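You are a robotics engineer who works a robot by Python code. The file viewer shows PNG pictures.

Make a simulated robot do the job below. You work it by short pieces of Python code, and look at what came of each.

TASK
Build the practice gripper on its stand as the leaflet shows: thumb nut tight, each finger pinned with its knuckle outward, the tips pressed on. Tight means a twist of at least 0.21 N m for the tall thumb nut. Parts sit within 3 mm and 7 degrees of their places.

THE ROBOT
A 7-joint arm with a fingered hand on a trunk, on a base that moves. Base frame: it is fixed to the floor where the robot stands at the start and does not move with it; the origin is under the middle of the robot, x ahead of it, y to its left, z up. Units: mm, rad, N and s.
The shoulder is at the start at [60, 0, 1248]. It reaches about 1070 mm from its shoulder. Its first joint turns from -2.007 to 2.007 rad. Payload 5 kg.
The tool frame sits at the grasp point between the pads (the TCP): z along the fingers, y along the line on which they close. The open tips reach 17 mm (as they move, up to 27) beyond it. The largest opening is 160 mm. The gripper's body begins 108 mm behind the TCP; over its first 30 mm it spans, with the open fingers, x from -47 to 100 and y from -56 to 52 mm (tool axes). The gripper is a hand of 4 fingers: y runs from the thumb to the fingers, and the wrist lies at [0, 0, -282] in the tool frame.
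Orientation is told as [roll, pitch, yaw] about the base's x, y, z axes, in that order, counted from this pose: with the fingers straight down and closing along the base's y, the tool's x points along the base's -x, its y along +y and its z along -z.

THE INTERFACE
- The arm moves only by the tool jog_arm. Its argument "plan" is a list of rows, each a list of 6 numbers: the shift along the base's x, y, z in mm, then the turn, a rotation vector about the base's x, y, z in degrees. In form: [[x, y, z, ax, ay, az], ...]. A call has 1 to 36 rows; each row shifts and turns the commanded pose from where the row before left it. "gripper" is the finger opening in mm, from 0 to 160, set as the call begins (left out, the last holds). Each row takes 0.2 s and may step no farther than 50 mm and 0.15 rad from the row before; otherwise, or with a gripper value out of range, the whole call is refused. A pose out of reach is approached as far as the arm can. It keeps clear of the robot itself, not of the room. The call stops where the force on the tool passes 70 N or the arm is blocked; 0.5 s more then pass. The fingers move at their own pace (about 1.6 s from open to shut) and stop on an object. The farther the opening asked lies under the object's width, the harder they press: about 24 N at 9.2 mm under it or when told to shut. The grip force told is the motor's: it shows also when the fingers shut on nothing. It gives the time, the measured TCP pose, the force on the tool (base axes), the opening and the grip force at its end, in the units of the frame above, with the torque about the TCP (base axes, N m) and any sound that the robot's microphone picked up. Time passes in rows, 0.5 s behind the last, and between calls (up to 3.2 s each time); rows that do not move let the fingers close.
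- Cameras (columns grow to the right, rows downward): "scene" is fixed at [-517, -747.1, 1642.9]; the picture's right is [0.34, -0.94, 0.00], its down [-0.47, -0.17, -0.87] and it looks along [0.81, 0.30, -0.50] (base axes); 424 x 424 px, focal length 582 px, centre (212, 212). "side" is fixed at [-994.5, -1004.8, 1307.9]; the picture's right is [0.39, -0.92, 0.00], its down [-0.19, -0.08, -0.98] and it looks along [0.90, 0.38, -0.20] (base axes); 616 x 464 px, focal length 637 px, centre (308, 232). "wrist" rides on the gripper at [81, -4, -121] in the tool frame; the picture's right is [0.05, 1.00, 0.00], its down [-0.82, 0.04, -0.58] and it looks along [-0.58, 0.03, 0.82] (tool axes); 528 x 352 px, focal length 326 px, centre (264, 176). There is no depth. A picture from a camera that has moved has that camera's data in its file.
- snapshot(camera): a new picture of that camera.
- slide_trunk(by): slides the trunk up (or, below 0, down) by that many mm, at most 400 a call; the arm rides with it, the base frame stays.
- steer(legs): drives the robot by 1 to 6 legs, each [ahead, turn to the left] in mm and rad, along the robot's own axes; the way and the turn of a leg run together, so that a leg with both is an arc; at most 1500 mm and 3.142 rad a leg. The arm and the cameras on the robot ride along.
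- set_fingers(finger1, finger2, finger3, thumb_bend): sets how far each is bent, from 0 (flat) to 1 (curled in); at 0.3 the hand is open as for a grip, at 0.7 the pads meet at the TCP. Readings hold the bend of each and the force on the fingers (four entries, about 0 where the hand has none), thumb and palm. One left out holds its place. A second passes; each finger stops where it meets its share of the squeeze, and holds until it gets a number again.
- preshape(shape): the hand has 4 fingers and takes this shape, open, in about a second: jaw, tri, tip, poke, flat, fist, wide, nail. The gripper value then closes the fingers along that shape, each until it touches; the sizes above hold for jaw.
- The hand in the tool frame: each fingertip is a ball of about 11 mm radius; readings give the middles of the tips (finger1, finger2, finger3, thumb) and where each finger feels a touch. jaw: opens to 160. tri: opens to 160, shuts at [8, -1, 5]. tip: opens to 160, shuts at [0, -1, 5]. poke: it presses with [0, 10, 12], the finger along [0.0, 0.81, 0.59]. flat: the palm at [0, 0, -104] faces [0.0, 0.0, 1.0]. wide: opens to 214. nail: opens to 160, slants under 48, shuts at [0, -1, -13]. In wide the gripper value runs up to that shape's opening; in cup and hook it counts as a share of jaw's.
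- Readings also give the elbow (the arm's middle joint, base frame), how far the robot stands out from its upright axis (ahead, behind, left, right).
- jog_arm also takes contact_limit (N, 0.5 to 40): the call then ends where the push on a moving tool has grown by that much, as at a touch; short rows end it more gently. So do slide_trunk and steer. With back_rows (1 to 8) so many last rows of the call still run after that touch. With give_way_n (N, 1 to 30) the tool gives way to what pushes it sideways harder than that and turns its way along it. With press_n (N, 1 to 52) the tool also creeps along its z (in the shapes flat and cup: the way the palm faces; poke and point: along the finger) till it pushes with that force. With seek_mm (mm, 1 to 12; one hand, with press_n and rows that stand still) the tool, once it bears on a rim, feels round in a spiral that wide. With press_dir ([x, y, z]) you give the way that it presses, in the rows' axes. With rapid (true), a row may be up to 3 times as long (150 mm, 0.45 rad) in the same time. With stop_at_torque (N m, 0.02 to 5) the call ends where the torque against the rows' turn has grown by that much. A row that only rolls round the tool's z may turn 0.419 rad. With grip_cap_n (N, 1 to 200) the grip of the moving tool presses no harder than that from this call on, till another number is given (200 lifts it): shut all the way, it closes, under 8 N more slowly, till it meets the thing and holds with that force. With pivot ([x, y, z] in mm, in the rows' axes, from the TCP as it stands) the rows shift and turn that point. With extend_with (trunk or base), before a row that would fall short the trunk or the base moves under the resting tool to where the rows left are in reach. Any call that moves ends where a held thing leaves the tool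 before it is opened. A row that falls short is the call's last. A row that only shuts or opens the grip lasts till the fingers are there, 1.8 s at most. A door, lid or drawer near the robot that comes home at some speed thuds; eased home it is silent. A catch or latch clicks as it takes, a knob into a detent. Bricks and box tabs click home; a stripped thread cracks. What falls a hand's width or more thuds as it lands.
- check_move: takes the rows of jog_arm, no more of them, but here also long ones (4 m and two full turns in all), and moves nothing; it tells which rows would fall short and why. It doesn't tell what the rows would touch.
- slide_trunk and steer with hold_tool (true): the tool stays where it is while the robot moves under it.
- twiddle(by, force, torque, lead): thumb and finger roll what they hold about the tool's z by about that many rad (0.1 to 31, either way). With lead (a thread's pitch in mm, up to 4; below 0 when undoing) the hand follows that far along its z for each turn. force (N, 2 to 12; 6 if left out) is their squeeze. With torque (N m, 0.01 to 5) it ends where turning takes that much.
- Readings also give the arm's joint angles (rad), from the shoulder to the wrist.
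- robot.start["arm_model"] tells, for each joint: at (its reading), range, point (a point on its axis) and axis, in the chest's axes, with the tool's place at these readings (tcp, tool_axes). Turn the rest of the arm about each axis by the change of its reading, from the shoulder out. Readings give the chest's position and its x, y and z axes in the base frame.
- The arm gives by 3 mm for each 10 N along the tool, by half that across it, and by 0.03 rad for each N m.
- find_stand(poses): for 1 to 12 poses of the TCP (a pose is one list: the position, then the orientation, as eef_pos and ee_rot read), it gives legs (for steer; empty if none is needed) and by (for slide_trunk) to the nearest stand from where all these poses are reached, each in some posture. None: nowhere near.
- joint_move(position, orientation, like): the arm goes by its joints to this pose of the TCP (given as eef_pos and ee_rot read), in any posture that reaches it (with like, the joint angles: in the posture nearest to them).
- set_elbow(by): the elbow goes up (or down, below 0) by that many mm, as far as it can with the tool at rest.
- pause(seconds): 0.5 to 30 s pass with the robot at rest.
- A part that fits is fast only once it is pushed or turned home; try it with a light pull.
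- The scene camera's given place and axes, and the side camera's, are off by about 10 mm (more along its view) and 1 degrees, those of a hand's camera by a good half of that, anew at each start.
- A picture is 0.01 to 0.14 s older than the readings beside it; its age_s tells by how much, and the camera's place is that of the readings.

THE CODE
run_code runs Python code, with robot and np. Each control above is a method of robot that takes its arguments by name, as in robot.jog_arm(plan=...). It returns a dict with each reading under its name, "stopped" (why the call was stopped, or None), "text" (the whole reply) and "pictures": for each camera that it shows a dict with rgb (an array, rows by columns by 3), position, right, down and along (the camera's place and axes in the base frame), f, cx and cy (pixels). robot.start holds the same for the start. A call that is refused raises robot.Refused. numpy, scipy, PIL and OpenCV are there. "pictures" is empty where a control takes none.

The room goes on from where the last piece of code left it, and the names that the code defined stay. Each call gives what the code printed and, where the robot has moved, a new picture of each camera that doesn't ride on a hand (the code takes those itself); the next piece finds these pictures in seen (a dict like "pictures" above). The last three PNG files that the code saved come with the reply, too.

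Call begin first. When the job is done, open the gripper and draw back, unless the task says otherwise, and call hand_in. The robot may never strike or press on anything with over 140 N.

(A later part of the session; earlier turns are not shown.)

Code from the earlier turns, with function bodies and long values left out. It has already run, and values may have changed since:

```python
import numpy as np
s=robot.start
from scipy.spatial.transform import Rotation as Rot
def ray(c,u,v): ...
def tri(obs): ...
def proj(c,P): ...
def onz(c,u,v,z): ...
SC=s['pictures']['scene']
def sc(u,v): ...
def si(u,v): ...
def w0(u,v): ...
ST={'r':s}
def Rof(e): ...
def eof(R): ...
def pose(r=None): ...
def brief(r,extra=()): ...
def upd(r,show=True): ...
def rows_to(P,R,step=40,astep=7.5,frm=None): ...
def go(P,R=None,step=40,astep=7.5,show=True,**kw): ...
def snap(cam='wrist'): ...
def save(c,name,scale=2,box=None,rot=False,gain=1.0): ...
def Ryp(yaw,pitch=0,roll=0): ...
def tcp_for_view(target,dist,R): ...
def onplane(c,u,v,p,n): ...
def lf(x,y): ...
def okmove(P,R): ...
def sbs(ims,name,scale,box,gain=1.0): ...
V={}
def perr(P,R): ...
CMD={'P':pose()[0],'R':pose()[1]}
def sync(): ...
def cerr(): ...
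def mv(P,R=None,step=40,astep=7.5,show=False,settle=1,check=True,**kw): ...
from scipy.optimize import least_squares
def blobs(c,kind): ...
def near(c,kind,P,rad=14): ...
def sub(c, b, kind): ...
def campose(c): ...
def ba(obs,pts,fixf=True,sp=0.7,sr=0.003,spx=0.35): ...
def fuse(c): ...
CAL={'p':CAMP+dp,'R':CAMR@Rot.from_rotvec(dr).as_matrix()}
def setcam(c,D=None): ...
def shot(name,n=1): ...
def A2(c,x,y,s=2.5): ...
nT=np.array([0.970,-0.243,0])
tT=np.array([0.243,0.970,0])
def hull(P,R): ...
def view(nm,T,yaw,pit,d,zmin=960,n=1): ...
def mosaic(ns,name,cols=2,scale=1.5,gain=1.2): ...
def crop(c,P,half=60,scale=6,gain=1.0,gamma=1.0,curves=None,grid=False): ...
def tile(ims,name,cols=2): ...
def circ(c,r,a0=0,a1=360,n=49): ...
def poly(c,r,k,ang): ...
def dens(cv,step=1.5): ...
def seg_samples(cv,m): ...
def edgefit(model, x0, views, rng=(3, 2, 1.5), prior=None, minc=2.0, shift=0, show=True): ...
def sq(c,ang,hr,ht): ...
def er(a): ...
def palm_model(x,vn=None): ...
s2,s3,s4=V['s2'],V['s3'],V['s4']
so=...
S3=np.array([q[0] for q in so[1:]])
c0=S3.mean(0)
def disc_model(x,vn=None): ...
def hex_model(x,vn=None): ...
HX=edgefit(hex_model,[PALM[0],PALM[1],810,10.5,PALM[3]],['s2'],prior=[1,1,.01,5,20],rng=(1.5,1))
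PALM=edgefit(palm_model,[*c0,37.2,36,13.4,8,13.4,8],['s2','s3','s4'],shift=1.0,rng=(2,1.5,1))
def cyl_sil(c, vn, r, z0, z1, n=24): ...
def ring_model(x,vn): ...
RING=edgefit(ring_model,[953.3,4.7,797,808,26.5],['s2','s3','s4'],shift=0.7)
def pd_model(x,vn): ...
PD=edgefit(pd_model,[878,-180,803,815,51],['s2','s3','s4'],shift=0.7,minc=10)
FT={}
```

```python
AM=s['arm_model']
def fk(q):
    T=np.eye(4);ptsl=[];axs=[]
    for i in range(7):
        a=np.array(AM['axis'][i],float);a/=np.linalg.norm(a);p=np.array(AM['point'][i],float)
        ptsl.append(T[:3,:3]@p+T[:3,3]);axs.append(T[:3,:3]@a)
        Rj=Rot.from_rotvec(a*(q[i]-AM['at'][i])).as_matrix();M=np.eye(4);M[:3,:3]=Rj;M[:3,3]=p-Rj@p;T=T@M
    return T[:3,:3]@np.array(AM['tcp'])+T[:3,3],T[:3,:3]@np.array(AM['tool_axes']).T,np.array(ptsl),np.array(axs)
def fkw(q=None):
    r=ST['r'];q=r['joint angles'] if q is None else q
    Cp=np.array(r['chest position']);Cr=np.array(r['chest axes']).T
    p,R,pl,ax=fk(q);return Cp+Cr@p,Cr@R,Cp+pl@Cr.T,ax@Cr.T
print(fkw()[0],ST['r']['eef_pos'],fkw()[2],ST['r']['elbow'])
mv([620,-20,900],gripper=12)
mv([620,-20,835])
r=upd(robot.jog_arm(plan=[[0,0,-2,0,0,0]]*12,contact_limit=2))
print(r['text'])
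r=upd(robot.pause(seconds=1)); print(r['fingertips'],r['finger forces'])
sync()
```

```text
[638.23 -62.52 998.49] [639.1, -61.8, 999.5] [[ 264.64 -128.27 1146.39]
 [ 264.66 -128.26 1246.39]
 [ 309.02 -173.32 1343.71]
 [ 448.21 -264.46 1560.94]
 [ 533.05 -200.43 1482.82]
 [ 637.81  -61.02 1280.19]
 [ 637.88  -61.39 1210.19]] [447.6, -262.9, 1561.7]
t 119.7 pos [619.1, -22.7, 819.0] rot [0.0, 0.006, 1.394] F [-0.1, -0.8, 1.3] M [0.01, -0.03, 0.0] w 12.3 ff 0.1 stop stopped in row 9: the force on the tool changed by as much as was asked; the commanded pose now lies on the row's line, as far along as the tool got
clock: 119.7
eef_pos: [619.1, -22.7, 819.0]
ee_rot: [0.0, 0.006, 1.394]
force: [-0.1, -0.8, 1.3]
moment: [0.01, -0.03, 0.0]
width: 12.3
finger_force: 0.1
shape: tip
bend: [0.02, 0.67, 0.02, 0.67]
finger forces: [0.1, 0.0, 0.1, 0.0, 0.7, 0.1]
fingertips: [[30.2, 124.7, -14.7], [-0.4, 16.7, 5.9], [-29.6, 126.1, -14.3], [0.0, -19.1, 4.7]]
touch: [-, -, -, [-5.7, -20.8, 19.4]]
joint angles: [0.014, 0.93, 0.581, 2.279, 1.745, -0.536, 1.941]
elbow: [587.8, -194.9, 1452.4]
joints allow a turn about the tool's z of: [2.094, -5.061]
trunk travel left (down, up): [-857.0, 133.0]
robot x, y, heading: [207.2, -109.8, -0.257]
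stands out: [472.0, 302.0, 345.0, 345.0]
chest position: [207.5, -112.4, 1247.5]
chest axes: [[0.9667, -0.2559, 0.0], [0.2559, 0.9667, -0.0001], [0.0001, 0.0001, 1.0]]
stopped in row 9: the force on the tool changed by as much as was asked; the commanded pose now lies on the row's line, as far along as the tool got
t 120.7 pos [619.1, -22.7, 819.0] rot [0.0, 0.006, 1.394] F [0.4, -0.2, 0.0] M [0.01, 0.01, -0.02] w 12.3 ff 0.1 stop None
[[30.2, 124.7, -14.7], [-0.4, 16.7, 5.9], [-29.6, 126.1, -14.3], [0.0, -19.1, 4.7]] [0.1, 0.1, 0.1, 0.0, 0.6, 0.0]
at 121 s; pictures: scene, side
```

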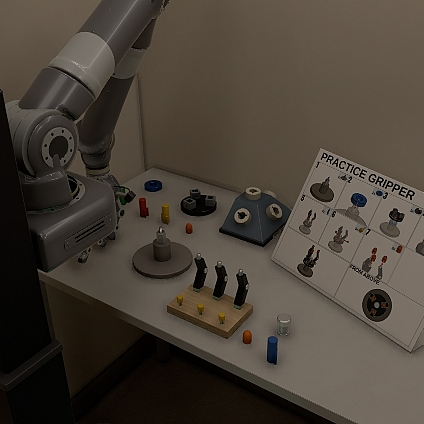

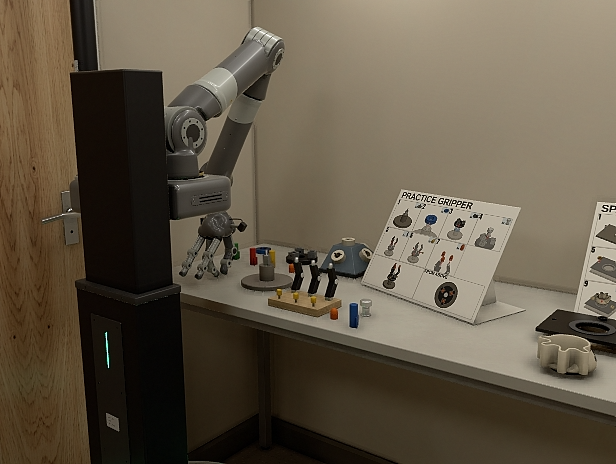

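```python
ZT=801.5
mv([620,-20,900]); mv([620,-60,975],gripper=100)
STD=np.array([589,-195,875.])
view('t0',STD,60,0,220,zmin=950,n=2)
view('t1',STD,150,0,220,zmin=950,n=2)
view('t2',STD,210,0,220,zmin=950,n=2)
view('t3',STD,270,0,220,zmin=950,n=2)
view('t4',STD,270,25,200,zmin=950,n=2)
tile([crop(k,STD,52,5,1.5,0.9) for k in ('t0','t1','t2','t3','t4','s0') if k in V],'m.png',3)
mosaic(['t0','t1','t2','t3','t4'],'n.png',3,1)
```

```text
t0 [ 562.59 -248.35  950.  ] {'back': 315, 'left': 348, 'zmin': 933} [-1.99  1.55 -0.8   0.13 -0.01  0.1 ] [0.962, 0.531, 0.888, 2.505, 2.3, -0.562, 1.187]
t1 [ 642.35 -221.41  950.  ] {'back': 251, 'left': 268, 'zmin': 933} [-0.25  3.11 -0.5   0.13  0.45  0.12] [0.979, 0.894, 1.159, 2.306, 2.192, -1.011, 0.009]
t2 [ 638.55 -162.    950.  ] {'back': 252, 'left': 217, 'zmin': 933} [ 0.15  2.4   0.2  -0.19  0.22  0.46] [0.927, 1.077, 1.295, 2.346, 2.112, -1.232, -0.724]
t3 [ 585.19 -135.59  950.  ] {'back': 297, 'left': 206, 'zmin': 933} [-0.49  3.99  1.1  -0.23 -0.29  0.39] [0.983, 1.225, 1.408, 2.51, 2.056, -1.424, -1.515]
t4 [ 585.78 -176.11  950.  ] {'back': 277, 'left': 274, 'zmin': 913} [-0.68  3.31  1.8  -0.3  -0.26  0.15] [1.419, 1.531, 1.45, 2.396, 2.251, -1.4, -2.112]
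at 134 s; pictures: scene, side, m.png, n.png
```

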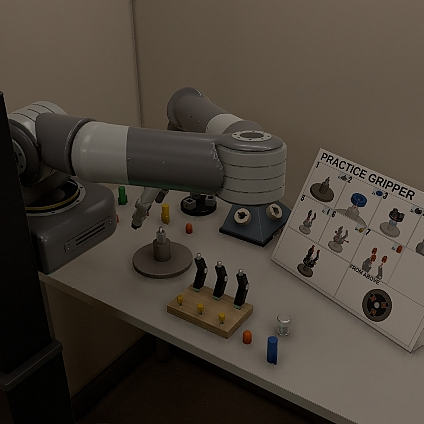

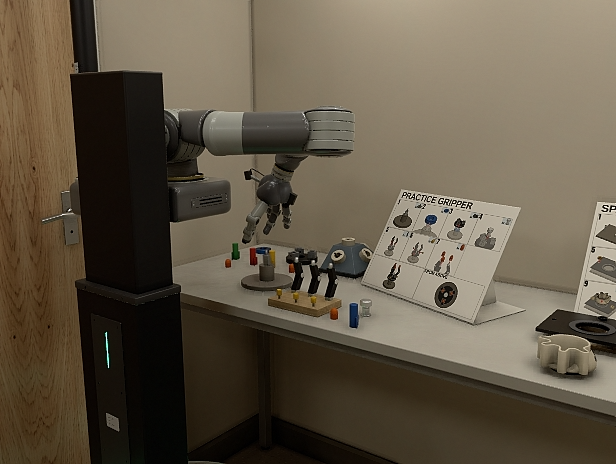

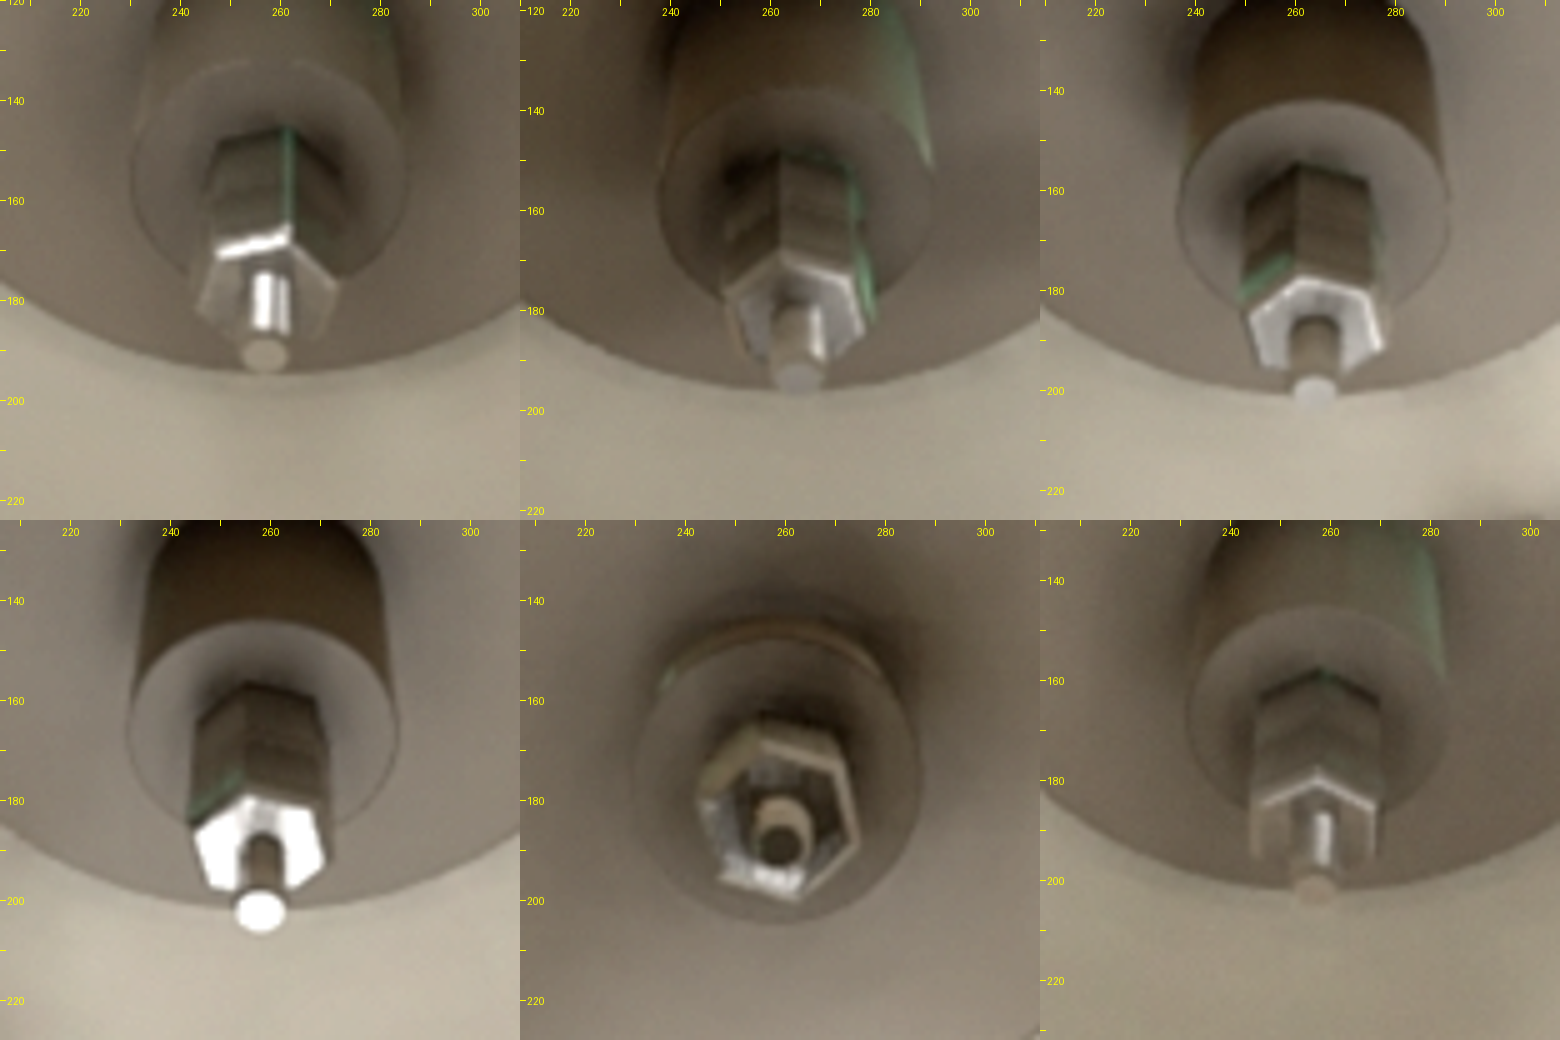

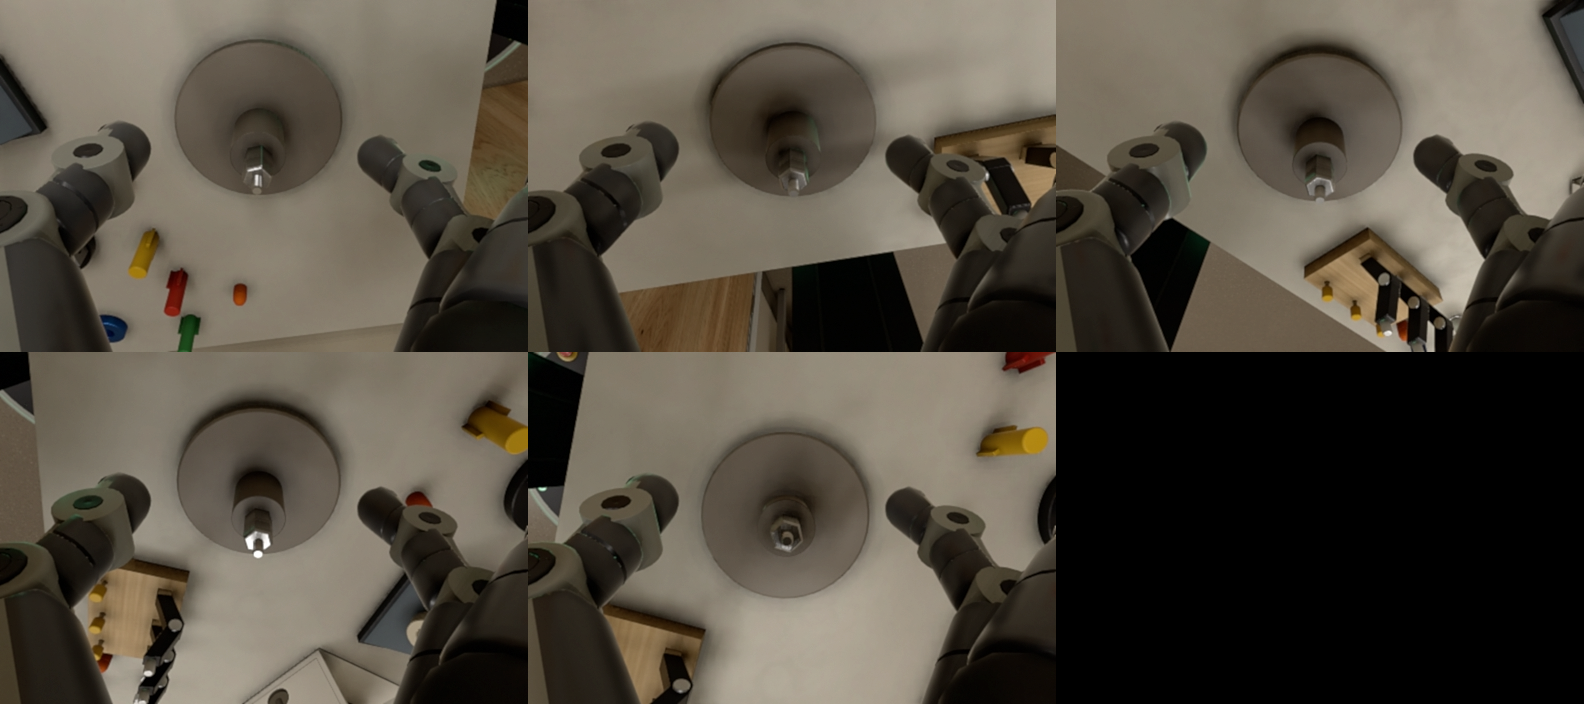

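```python
tv=['t0','t1','t2','t3','t4','s0']
ST_top=tri([(V['t0'],257,191),(V['t1'],265.5,193.5),(V['t2'],264,200.5),(V['t3'],258,202.2),(V['t4'],258.5,189),(V['s0'],257,202)]);print(ST_top)
def base_model(x,vn):
    cp=V[vn]['position'];d=cp[:2]-np.array(x[:2]);a=np.degrees(np.arctan2(d[1],d[0]))
    return [(circ([x[0],x[1],x[2]],x[3],a+75,a+160,25),1),(circ([x[0],x[1],x[2]],x[3],a+200,a+285,25),1),(circ([x[0],x[1],x[4]],x[3],a-45,a+45,25),1)] if vn!='t4' else [(circ([x[0],x[1],x[2]],x[3],n=61),1)]
for k in tv:
    c=V[k];print(k,c['position'])
SB=edgefit(base_model,[*ST_top[0][:2],811,72,801],tv,shift=0.7,rng=(4,3,1.5))
def col_model(x,vn): return [(circ([x[0],x[1],x[2]],x[3],n=41),1)]
SCOL=edgefit(col_model,[*SB[:2],856,20.5],tv,shift=0.7,rng=(3,2,1.5),minc=3)
hv=tri([(V['t2'],260.5,178),(V['t3'],255.5,179.5)]);print(hv)
for k,uv in [('t0',(261.5,167)),('t1',(262.5,169.5)),('t2',(260.5,178)),('t3',(255.5,179.5)),('s0',(257.5,180))]:
    for z in (882,885):
        q=onz(V[k],*uv,z)-np.r_[SB[:2],z];print(k,z,np.hypot(*q[:2]),np.degrees(np.arctan2(q[1],q[0]))%60,end='; ')
    print()
```

```text
(array([ 587.7 , -197.28,  902.81]), array([1.38, 0.5 , 0.4 , 0.99, 0.26, 0.58]))
t0 [ 520.73 -317.31 1076.9 ]
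t1 [ 713.41 -258.88 1077.33]
t2 [ 709.22 -117.46 1077.39]
t3 [ 583.3   -49.34 1078.72]
t4 [ 583.66 -152.34 1101.43]
s0 [ 631.45 -343.47 1085.8 ]
fit [ 587.69 -199.99  813.01   74.93  805.49] rms px 0.37 n 424 shifts [ 2.5   1.15 -3.06  1.67 -1.98  0.15  1.26 -1.14  0.43 -1.27 -0.97  3.11]
fit [ 587.06 -197.9   858.83   21.89] rms px 0.47 n 185 shifts [ 0.31 -0.96 -1.06  0.53  0.92 -0.39  1.49 -0.28  1.75  0.5   1.51 -2.11]
(array([ 586.74, -195.53,  877.5 ]), array([0.59, 0.59]))
t0 882 6.821775692776783 13.928505809404697; t0 885 8.289575762097549 24.387056980731074; 
t1 882 6.53697457047187 22.357932792571066; t1 885 8.033400159113596 11.080359896293253; 
t2 882 7.124330630591923 11.746672157499972; t2 885 8.909589496698223 2.8675844707931546; 
t3 882 7.181166725483418 40.077612117719056; t3 885 9.351260607692367 38.01761747256599; 
s0 882 1.4942529374414415 11.573156508009085; s0 885 3.599273416991834 56.769885355209425;
at 134 s; pictures: none, as the robot has not moved
```

```python
def sb_model(x,vn):
    cp=V[vn]['position'];d=cp[:2]-np.array(x[:2]);a=np.degrees(np.arctan2(d[1],d[0]))
    return [(circ([x[0],x[1],x[2]],x[3],a+65,a+165,31),1),(circ([x[0],x[1],x[2]],x[3],a+195,a+295,31),1)]
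SB=edgefit(sb_model,[587.7,-197.3,813,75],tv,shift=1.0,rng=(5,3,1.5))
def ov(k): return [circ(SB[:3],SB[3]),circ([*SB[:2],ZT],SB[3]),circ([*SB[:2],858],21),poly([*SB[:2],883],10.4,6,47),[[*SB[:2],902.8]]]
tile([crop(k,[588,-197,830],100,4,1.5,0.9,ov(k)) for k in ('t0','t1','t3','t4')],'m.png',2)
```

```text
fit [ 587.93 -196.84  813.58   75.07] rms px 0.15 n 361 shifts [ 1.14 -1.51  0.1   0.33  0.51  0.76  0.89  0.48  0.38  1.01  0.19  0.57]
at 134 s; pictures: m.png
```

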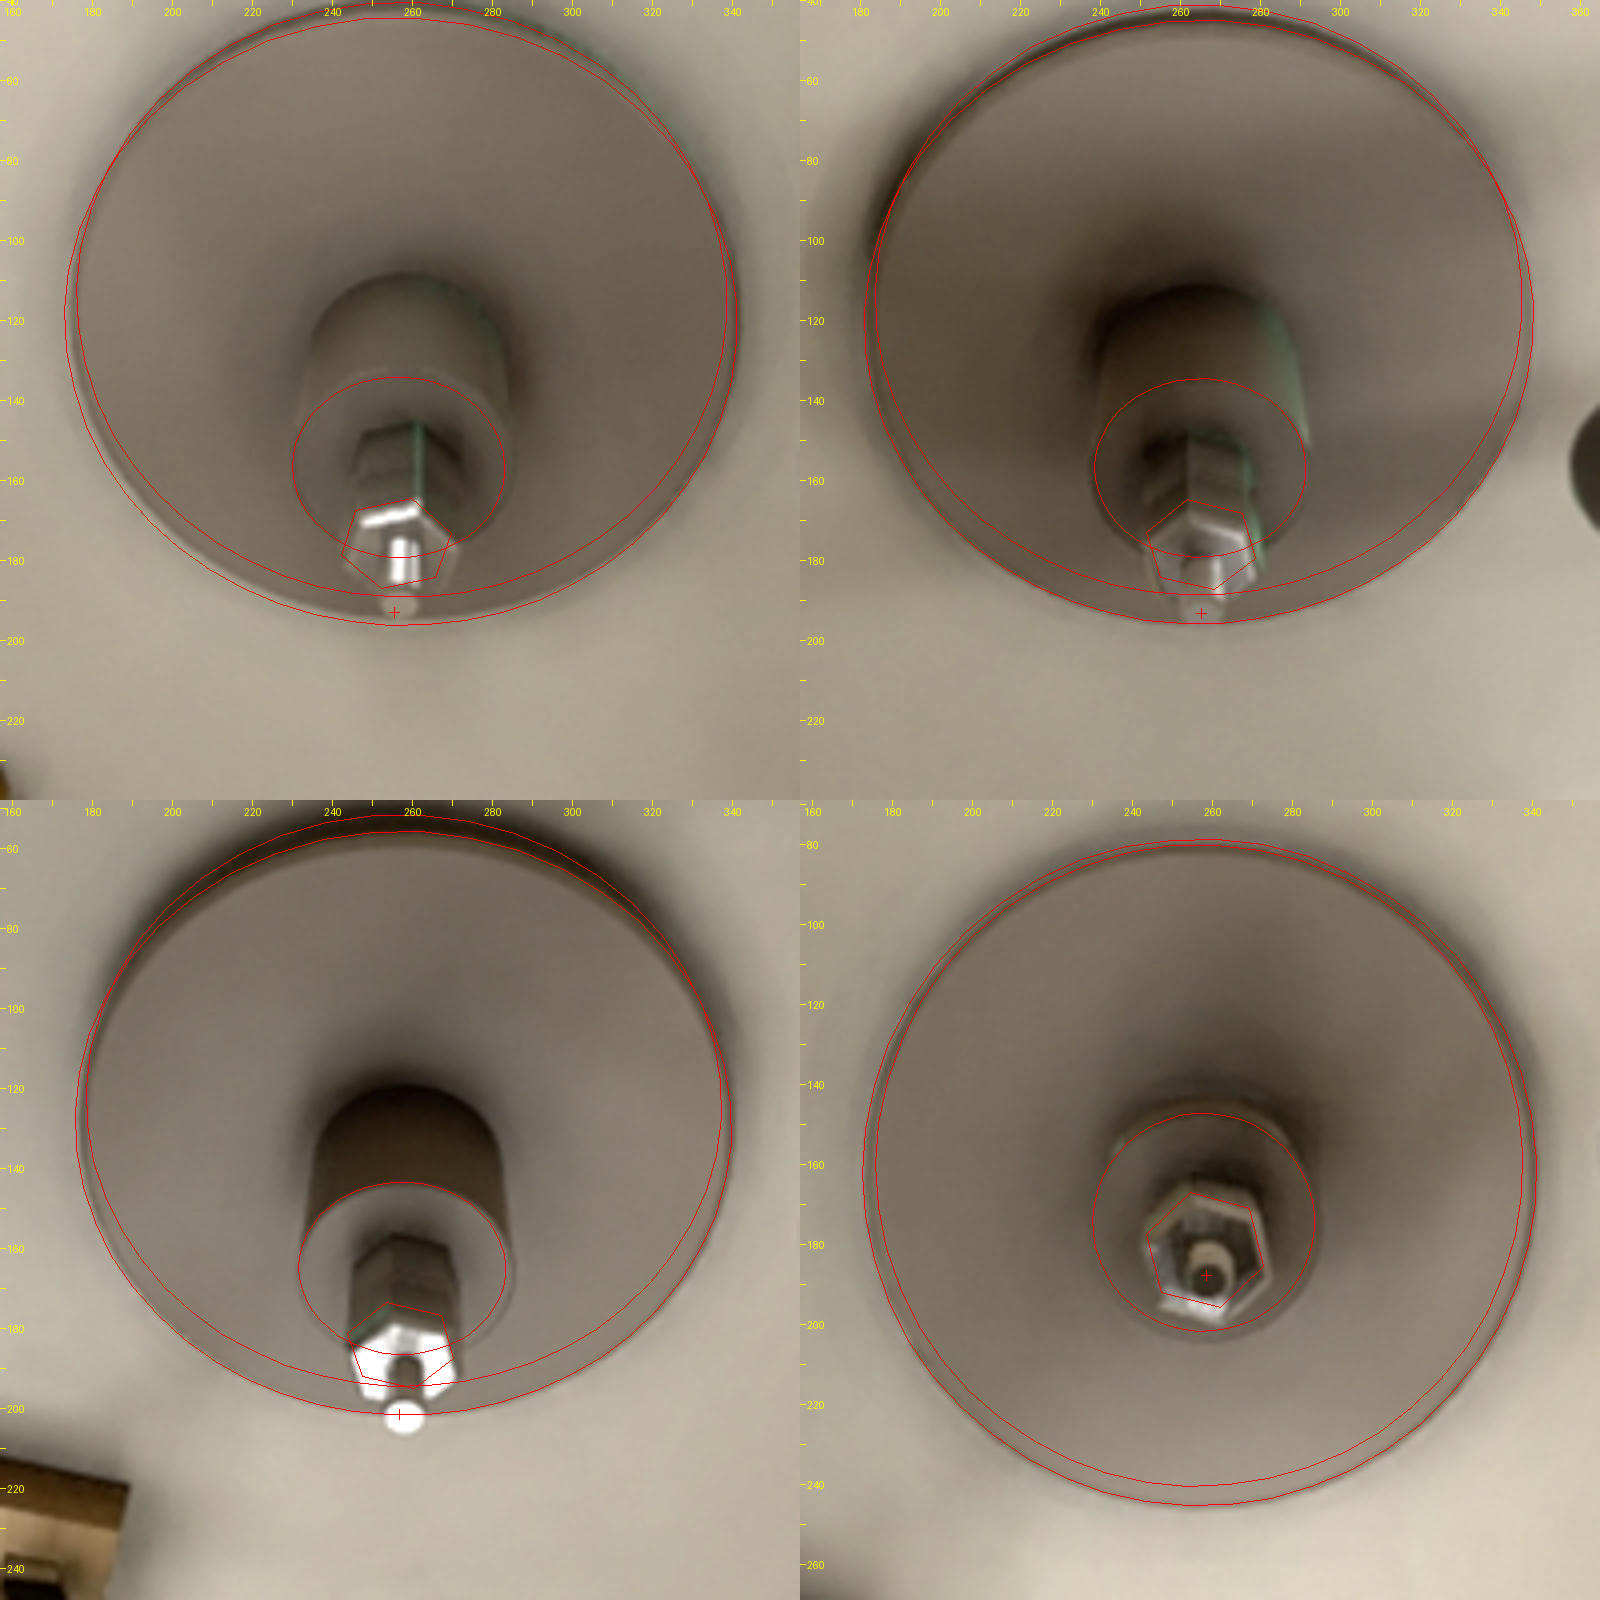

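```python
vs_=np.array([onz(V['t4'],*uv,887) for uv in [(256.5,168.5),(271,172),(274.5,188),(263,199),(247,195),(243,180)]]);cc=vs_.mean(0)
print(cc,np.linalg.norm(vs_-cc,axis=1),np.degrees(np.arctan2(*(vs_-cc)[:,[1,0]].T))%60)
def hexm(x,vn): return [(poly([x[0],x[1],x[2]],x[3],6,x[4]),5)]
edgefit(hexm,[587.9,-197,887,10.4,47],['t2','t3','t4','t1'],shift=1,rng=(1.5,1),prior=[.3,.3,3,1,10])
STAND=np.array([587.8,-197.1,0])
mv([640,-150,1020],Ryp(200));mv([740,-130,1020],Ryp(120))
print(ST['r']['joint angles'],ST['r']['elbow'])
def jmove(P,R,like=None):
    kw={} if like is None else {'like':list(map(float,like))}
    r=upd(robot.joint_move(position=list(map(float,P)),orientation=list(map(float,eof(R))),**kw))
    print(r['joint angles'],r['elbow'])
    if r['stopped']: sync()
    else: CMD['P'],CMD['R']=np.array(P,float),R
    return r
def ik(P,R,q0,w=0.01):
    lo,hi=np.array(AM['range']).T
    def res(q):
        p,Rq,_,_=fkw(q);return np.r_[(p-P),300*Rot.from_matrix(Rq@R.T).as_rotvec(),w*100*(q-q0)]
    so=least_squares(res,np.clip(q0,lo+1e-3,hi-1e-3),bounds=(lo,hi));return so.x,np.linalg.norm(so.fun[:6])
for P_ in ([740,-130,1020],[949,-1,820],[588,-197,870],[878,-180,820]):
    for q0 in ([0,.7,-.5,1.8,0,1.0,1.5],[0,.7,.5,1.8,2.5,-1.0,1.0]):
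        q,e=ik(np.array(P_,float),Ryp(76),np.array(q0));print(P_,q,round(e,2),fkw(q)[2][3],fkw(q)[2][4])
```

```text
[ 588.48 -197.51  887.  ] [10.58 11.27 10.73 10.84 11.26 11.14] [42.31 48.15 46.9  46.48 45.71 48.88]
fit [ 587.97 -197.1   888.26   10.39   46.38] rms px 0.36 n 91 shifts [ 0.6   0.69  0.71  0.09 -0.81 -0.45 -0.82 -0.86]
[0.552, 0.661, 0.995, 2.03, 2.679, -1.011, 0.351] [465.3, -290.4, 1536.8]
[740, -130, 1020] [-0.83  0.51 -0.68  2.03  0.23  0.88  2.76] 0.01 [ 460.73  -33.22 1564.06] [ 570.92  -59.84 1496.58]
[740, -130, 1020] [ 0.36  0.53  0.74  2.03  2.86 -0.9   0.91] 0.0 [ 460.61 -236.38 1560.2 ] [ 570.81 -207.39 1493.74]
[949, -1, 820] [-0.71  1.29 -0.52  1.08  0.36  1.08  2.96] 0.01 [ 616.72   20.03 1314.66] [ 738.12   27.62 1263.6 ]
[949, -1, 820] [-0.16  1.31  0.57  1.08  2.74 -1.09  1.07] 0.01 [ 647.09 -146.87 1310.95] [ 762.97 -109.05 1260.5 ]
[588, -197, 870] [-0.3   0.62 -0.26  2.44  0.94  0.2   2.19] 0.02 [ 520.57 -127.92 1534.91] [ 568.58 -154.18 1414.88]
[588, -197, 870] [ 0.18  0.62  0.24  2.44  2.24 -0.2   1.  ] 0.01 [ 499.17 -229.65 1535.39] [ 553.43 -226.11 1415.2 ]
[878, -180, 820] [-0.52  1.13 -0.51  1.47  0.5   0.85  2.61] 0.01 [ 622.31  -52.58 1374.8 ] [ 726.28  -86.13 1300.85]
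[878, -180, 820] [ 0.19  1.14  0.54  1.47  2.61 -0.86  0.88] 0.0 [ 603.67 -268.01 1372.26] [ 711.98 -251.14 1298.85]
at 139 s; pictures: scene, side
```

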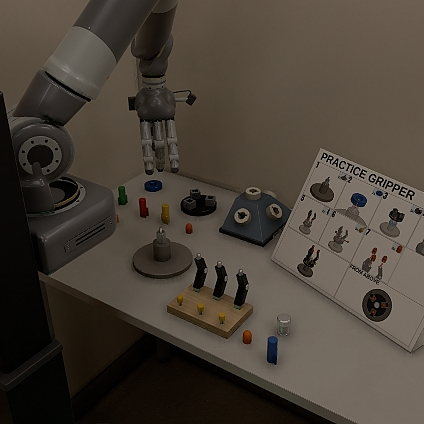

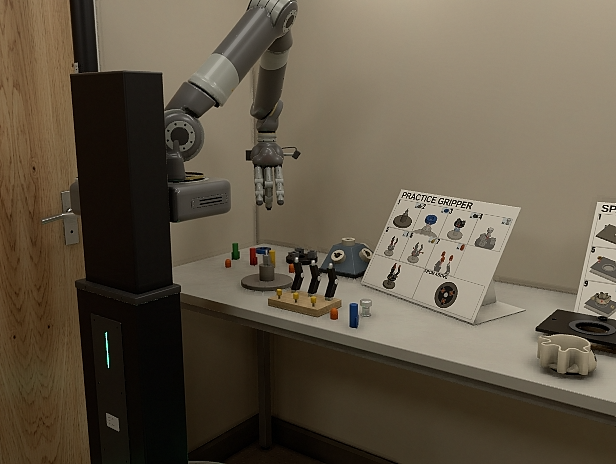

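```python
HEXA=46.4
upd(robot.preshape(shape='jaw'),False)
R=Ryp(76)
print(hull(np.array([949,-1.3,820]),R))
mv([860,-60,960],R,gripper=80)
mv([949,-1.3,900],R,step=25);print(cerr(),ST['r']['elbow'],fkw()[2][3:]@tT)
c=shot('r0',2)
RG=edgefit(ring_model,[949,-1.3,803,816,27.5],['r0'],prior=[5,5,.5,.5,.3]);
mosaic(['r0'],'m.png',1,2.5)
```

```text
{'back': 10, 'left': 40, 'zmin': 803}
[-1.    1.8   0.    0.25 -0.18  0.2 ] [638.7, -188.9, 1336.0] [-29.43  45.21 229.15 229.61]
fit [949.61  -0.99 802.83 816.17  27.45] rms px 0.12 n 43 shifts
at 143 s; pictures: scene, side, m.png
```

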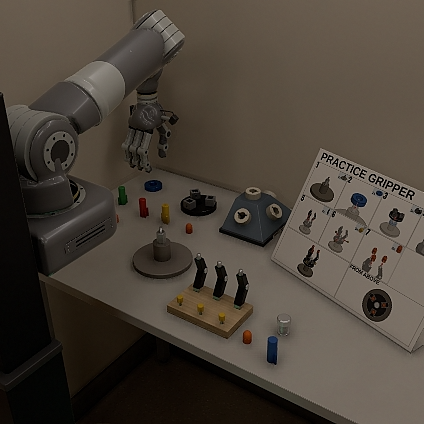

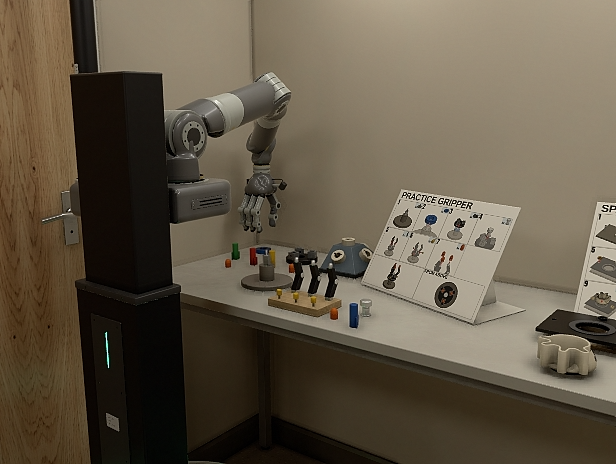

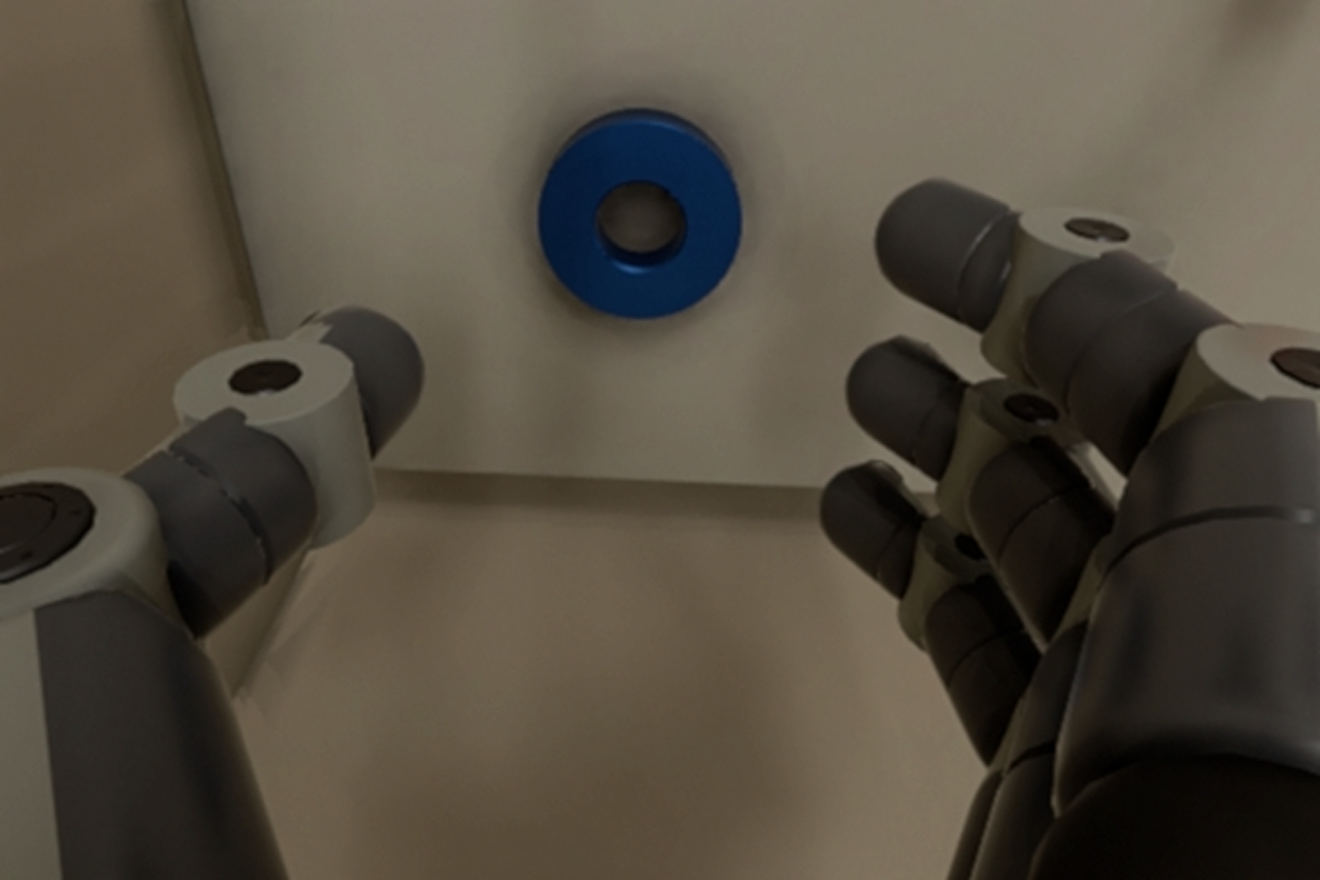

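```python
def touch(d,dist,lim=2,step=2,**kw):
    d=np.array(d,float);d/=np.linalg.norm(d);n=int(np.ceil(dist/step))
    r=upd(robot.jog_arm(plan=[list(map(float,np.r_[d*dist/n,0,0,0]))]*n,contact_limit=lim,**kw))
    if r['stopped']:
        p,_=pose();CMD['P']=CMD['P']+d*((p-CMD['P'])@d)
    else: CMD['P']=CMD['P']+d*dist
    return r
def hand(r=None):
    r=r or ST['r'];print('  w',r['width'],'ff',r['finger_force'],r['finger forces'],'tips',r['fingertips'],'touch',r.get('touch'),'sound',r.get('sound'))
def grip(w,n=3,**kw):
    r=upd(robot.jog_arm(plan=[[0.]*6]*n,gripper=w,**kw));hand(r);return r
mv([949.8,-2,835],step=20,gripper=72);print(cerr())
r=touch([0,0,-1],20);hand()
mv(CMD['P']+[0,0,0.7],check=False)
grip(0,grip_cap_n=12)
c=shot('r1',2);mosaic(['r1'],'m.png',1,2.5)
```

```text
[-2.    2.6   1.2   0.24 -0.24  0.2 ]
t 146.0 pos [948.3, 0.1, 832.6] rot [-0.004, -0.006, 1.329] F [-1.2, 0.0, 1.4] M [0.03, 0.02, -0.03] w 71.4 ff 0.0 stop stopped in row 4: the force on the tool changed by as much as was asked; the commanded pose now lies on the row's line, as far along as the tool got
  w 71.4 ff 0.0 [0.1, 0.0, 0.6, 0.1, 0.0, 0.0] tips [[30.1, 46.5, 5.3], [-0.2, 45.7, 7.1], [-30.0, 46.5, 6.4], [0.0, -48.4, 3.5]] touch [None, None, [-25.3, 46.6, 19.0], None] sound None
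t 149.9 pos [948.3, 0.0, 832.4] rot [-0.002, -0.006, 1.331] F [0.3, 0.4, 0.4] M [-0.01, -0.01, 0.02] w 0.0 ff 12.1 stop None
  w 0.0 ff 12.1 [0.1, 0.0, 0.1, 0.0, 0.2, 0.0] tips [[29.6, 1.3, 3.7], [0.7, 9.1, 7.5], [-29.5, 2.1, 4.8], [0.7, -9.6, 2.9]] touch None sound None
at 150 s; pictures: scene, side, m.png
```

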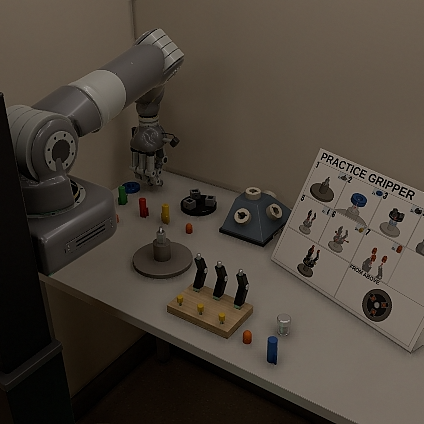

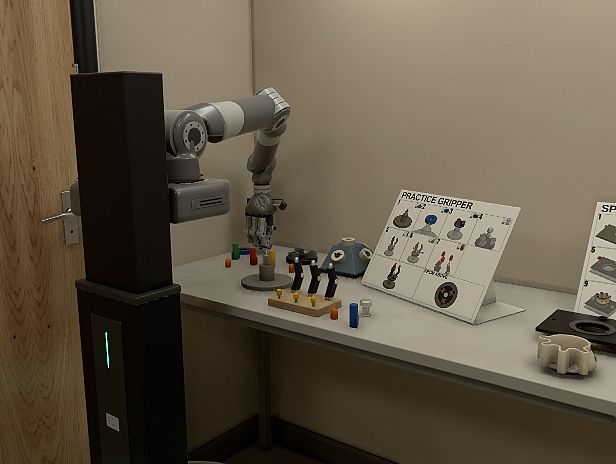

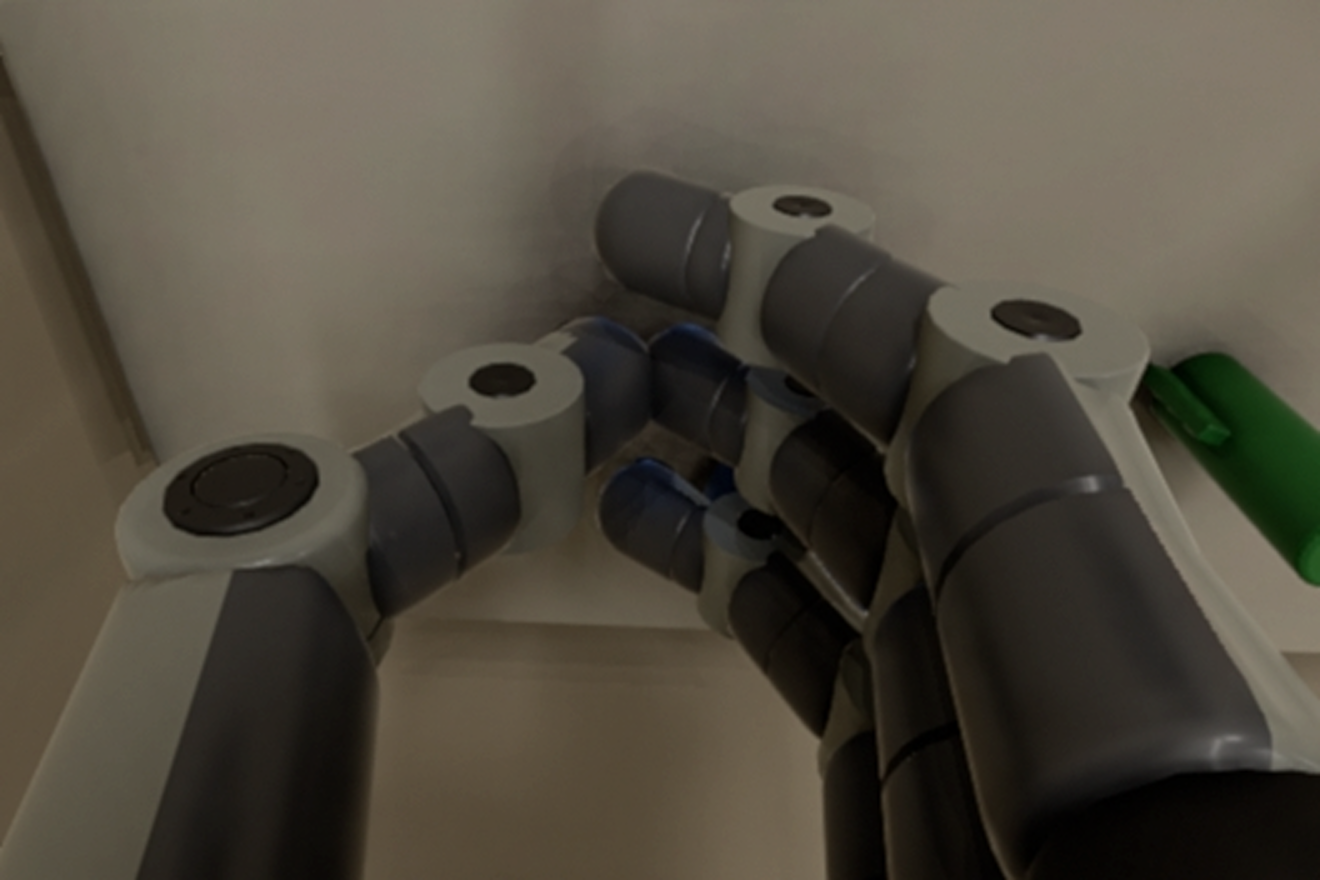

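```python
mv(CMD['P']+[0,0,40],step=10)
mv([925,-20,925],gripper=110)
c=shot('r2',2);mosaic(['r2'],'m.png',1,2.5)
b=blobs(c,'b');print(b,[onz(c,*q[:2],809) for q in b])
sbs([SC,snap('scene')],'a.png',6,(90,150,220,260),1.8)
```

```text
[(np.float64(282.5850119494708), np.float64(159.67207237965175), 2929)] [array([916.79,  60.53, 809.  ])]
at 152 s; pictures: scene, side, m.png, a.png
```

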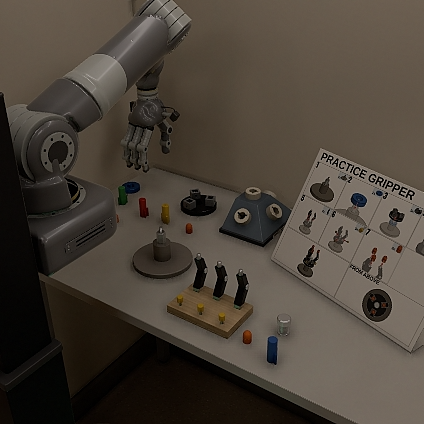

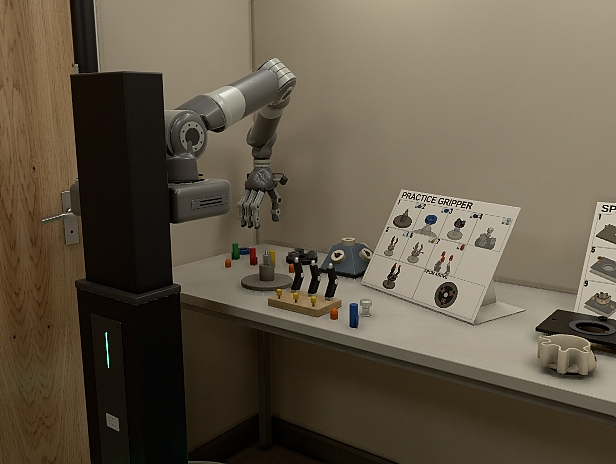

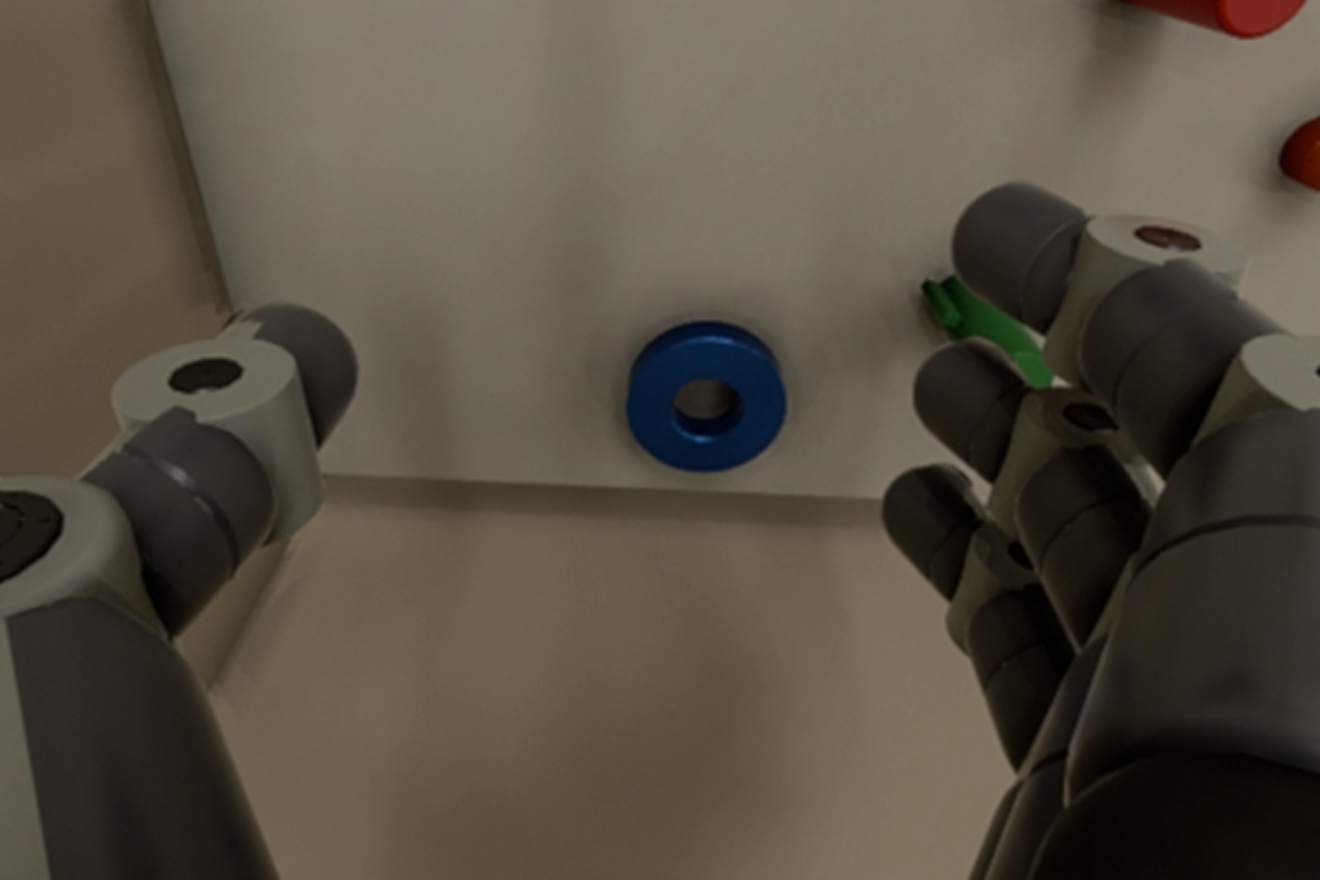

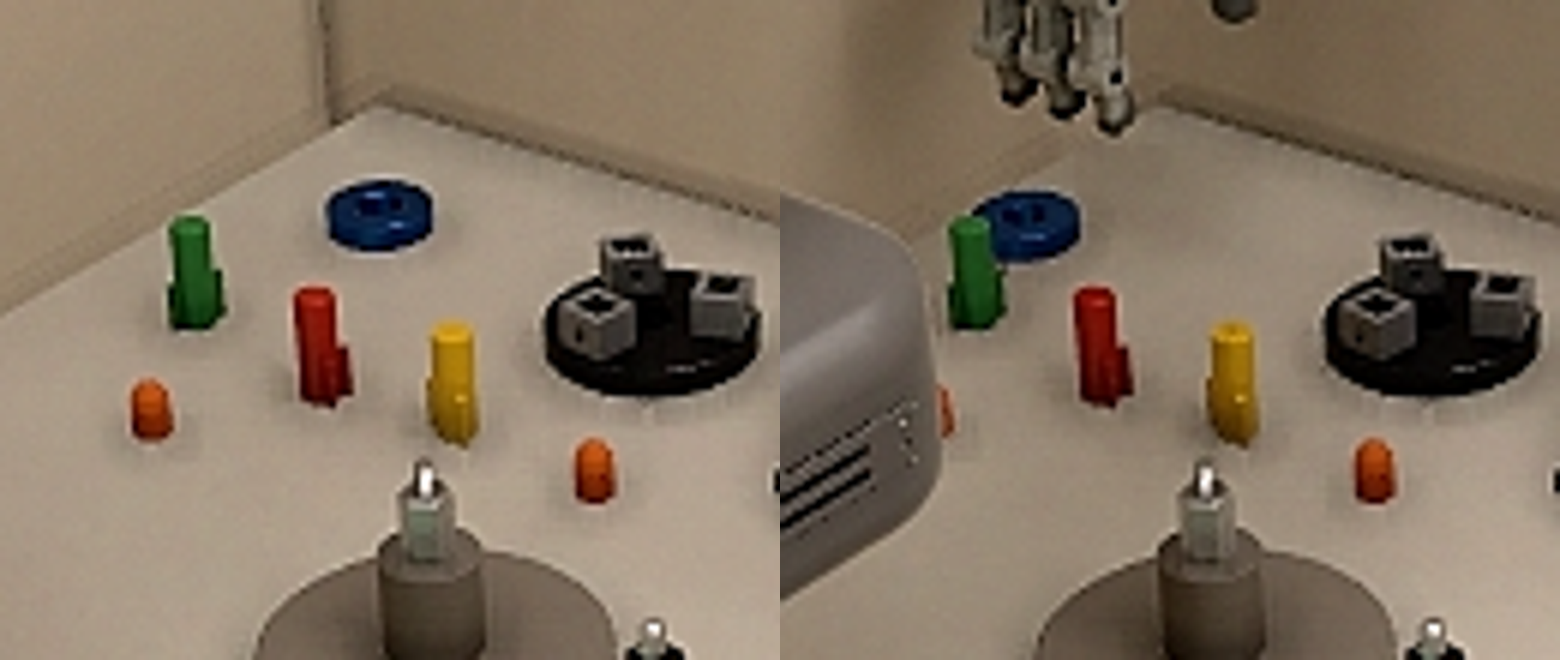

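```python
def vline(obs):
    A=np.zeros((2,2));b=np.zeros(2)
    for c,u,v in obs:
        o,d=ray(c,u,v);d=d[:2]/np.linalg.norm(d[:2]);M=np.eye(2)-np.outer(d,d);A+=M;b+=M@o[:2]
    return np.linalg.solve(A,b)
wc=vline([(V['s3'],178/1.5,(962-528)/1.5),(V['s4'],(1213-792)/1.5,(1020-528)/1.5),(V['r2'],240/2.5,615/2.5)]);print('wall corner',wc,wc@nT[:2],wc@tT[:2])
wc=vline([(V['s3'],178/1.5,(962-528)/1.5),(V['s4'],(1213-792)/1.5,(1020-528)/1.5)]);print('wall corner',wc,wc@nT[:2],wc@tT[:2])
tc=tri([(V['s3'],168/1.5,(955-528)/1.5),(V['s4'],(1190-792)/1.5,(996-528)/1.5)]);print('table corner',tc,tc[0]@nT,tc[0]@tT)
print('green top',tri([(V['s3'],446/1.5,(966-528)/1.5),(V['a'],1038/2.5,836/2.5),(V['r2'],1050/2.5,375/2.5)]),onz(V['s3'],446/1.5,(966-528)/1.5,861.5))
print('red top',tri([(V['s3'],506/1.5,(879-528)/1.5),(V['s2'],(1017-792)/1.5,395/1.5),(V['s4'],(1364-792)/1.5,(766-528)/1.5)]))
print('yel top',tri([(V['s3'],523/1.5,(786-528)/1.5),(V['s2'],(1160-792)/1.5,385/1.5),(V['s4'],(1281-792)/1.5,(675-528)/1.5)]))
TC={'position':CAL['p'],'right':CAL['R'][:,0],'down':CAL['R'][:,1],'along':CAL['R'][:,2],'f':326.2,'cx':264.,'cy':176.}
def onx(u,v,x): o,d=ray(TC,u,v);return o+d*(x-o[0])/d[0]
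print('w80 thumb DIP',onx(266/2.5,377/2.5,13),'PIP',onx(10/2.5,525/2.5,14),'f1 DIP',onx(1097/2.5,230/2.5,41),'PIP',onx(1310/2.5,368/2.5,42),'f2 DIP',onx(1029/2.5,408/2.5,11))
print('w0 thumb DIP',onx(502/2.5,380/2.5,13),'PIP',onx(240/2.5,488/2.5,14),'f1 DIP',onx(802/2.5,207/2.5,41),'PIP',onx(1036/2.5,320/2.5,42))
print('tip25 f2 DIP',onx((1324-792)/1.5,(762-528)/1.5,11),'PIP',onx((1435-792)/1.5,(857-528)/1.5,12),'th',onx((1038-792)/1.5,(756-528)/1.5,13),onx((876-792)/1.5,(822-528)/1.5,14))
print('nail25 f2 DIP',onx(562/1.5,(778-528)/1.5,11),'PIP',onx(707/1.5,(872-528)/1.5,12),'th',onx(194/1.5,(759-528)/1.5,13),onx(25/1.5,(840-528)/1.5,14))
RG=edgefit(ring_model,[916.8,60.5,803,816,27.5],['r2'],prior=[5,5,.2,.2,.3]);
```

```text
wall corner [1096.06   99.83] 1038.9177255397453 363.18122222660173
wall corner [1097.73  103.35] 1039.6823029037369 366.9942994782642
table corner (array([1080.18,   59.47,  805.39]), array([1.35, 1.35])) 1033.32598174467 320.1664859327414
green top (array([823.78,  37.57, 857.74]), array([4.15, 1.03, 3.44])) [827.54  29.45 861.5 ]
red top (array([781.34, -48.76, 852.51]), array([0.44, 0.25, 0.67]))
yel top (array([ 771.2 , -124.49,  853.91]), array([0.92, 0.48, 0.57]))
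w80 thumb DIP [ 13.   -58.07 -18.97] PIP [ 14.   -73.26 -55.72] f1 DIP [ 41.    65.53 -13.86] PIP [ 42.    69.24 -55.03] f2 DIP [ 11.    64.42 -15.33]
w0 thumb DIP [ 13.   -21.88 -16.86] PIP [ 14.   -50.11 -47.33] f1 DIP [ 41.    22.83 -10.27] PIP [ 42.    43.57 -46.67]
tip25 f2 DIP [ 11.    41.55 -11.53] PIP [ 12.    56.36 -50.66] th [ 13.   -36.09 -18.04] [ 14.   -61.97 -48.47]
nail25 f2 DIP [ 11.    47.91 -19.15] PIP [ 12.    68.31 -54.59] th [ 13.   -48.72 -20.58] [ 14.   -70.27 -54.65]
fit [917.07  60.26 803.06 815.94  27.57] rms px 0.11 n 43 shifts
at 152 s; pictures: none, as the robot has not moved
```

```python
def fine(P,R=None,tol=0.6,it=2,**kw):
    # remove the bias between my command bookkeeping and the readings (half steps, readings are noisy)
    pass
R=Ryp(52)
mv([905,30,920],R,gripper=68)
mv([917,60,900],R,step=10,contact_limit=5);print(cerr())
mv([917,60,850],R,step=5,contact_limit=4);print(cerr())
c=shot('r3',1);mosaic(['r3'],'m.png',1,2.5)
b=blobs(c,'b');print(b,[onz(c,*q[:2],809) for q in b],c['P'])
```

```text
[-0.6   1.   -1.    0.25 -0.34  0.02]
[-0.6   1.1   0.    0.25 -0.34  0.02]
[(np.float64(255.4070796460177), np.float64(117.84331077563769), 7684)] [array([916.35,  58.8 , 809.  ])] [916.55  60.7  849.5 ]
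at 158 s; pictures: scene, side, m.png
```

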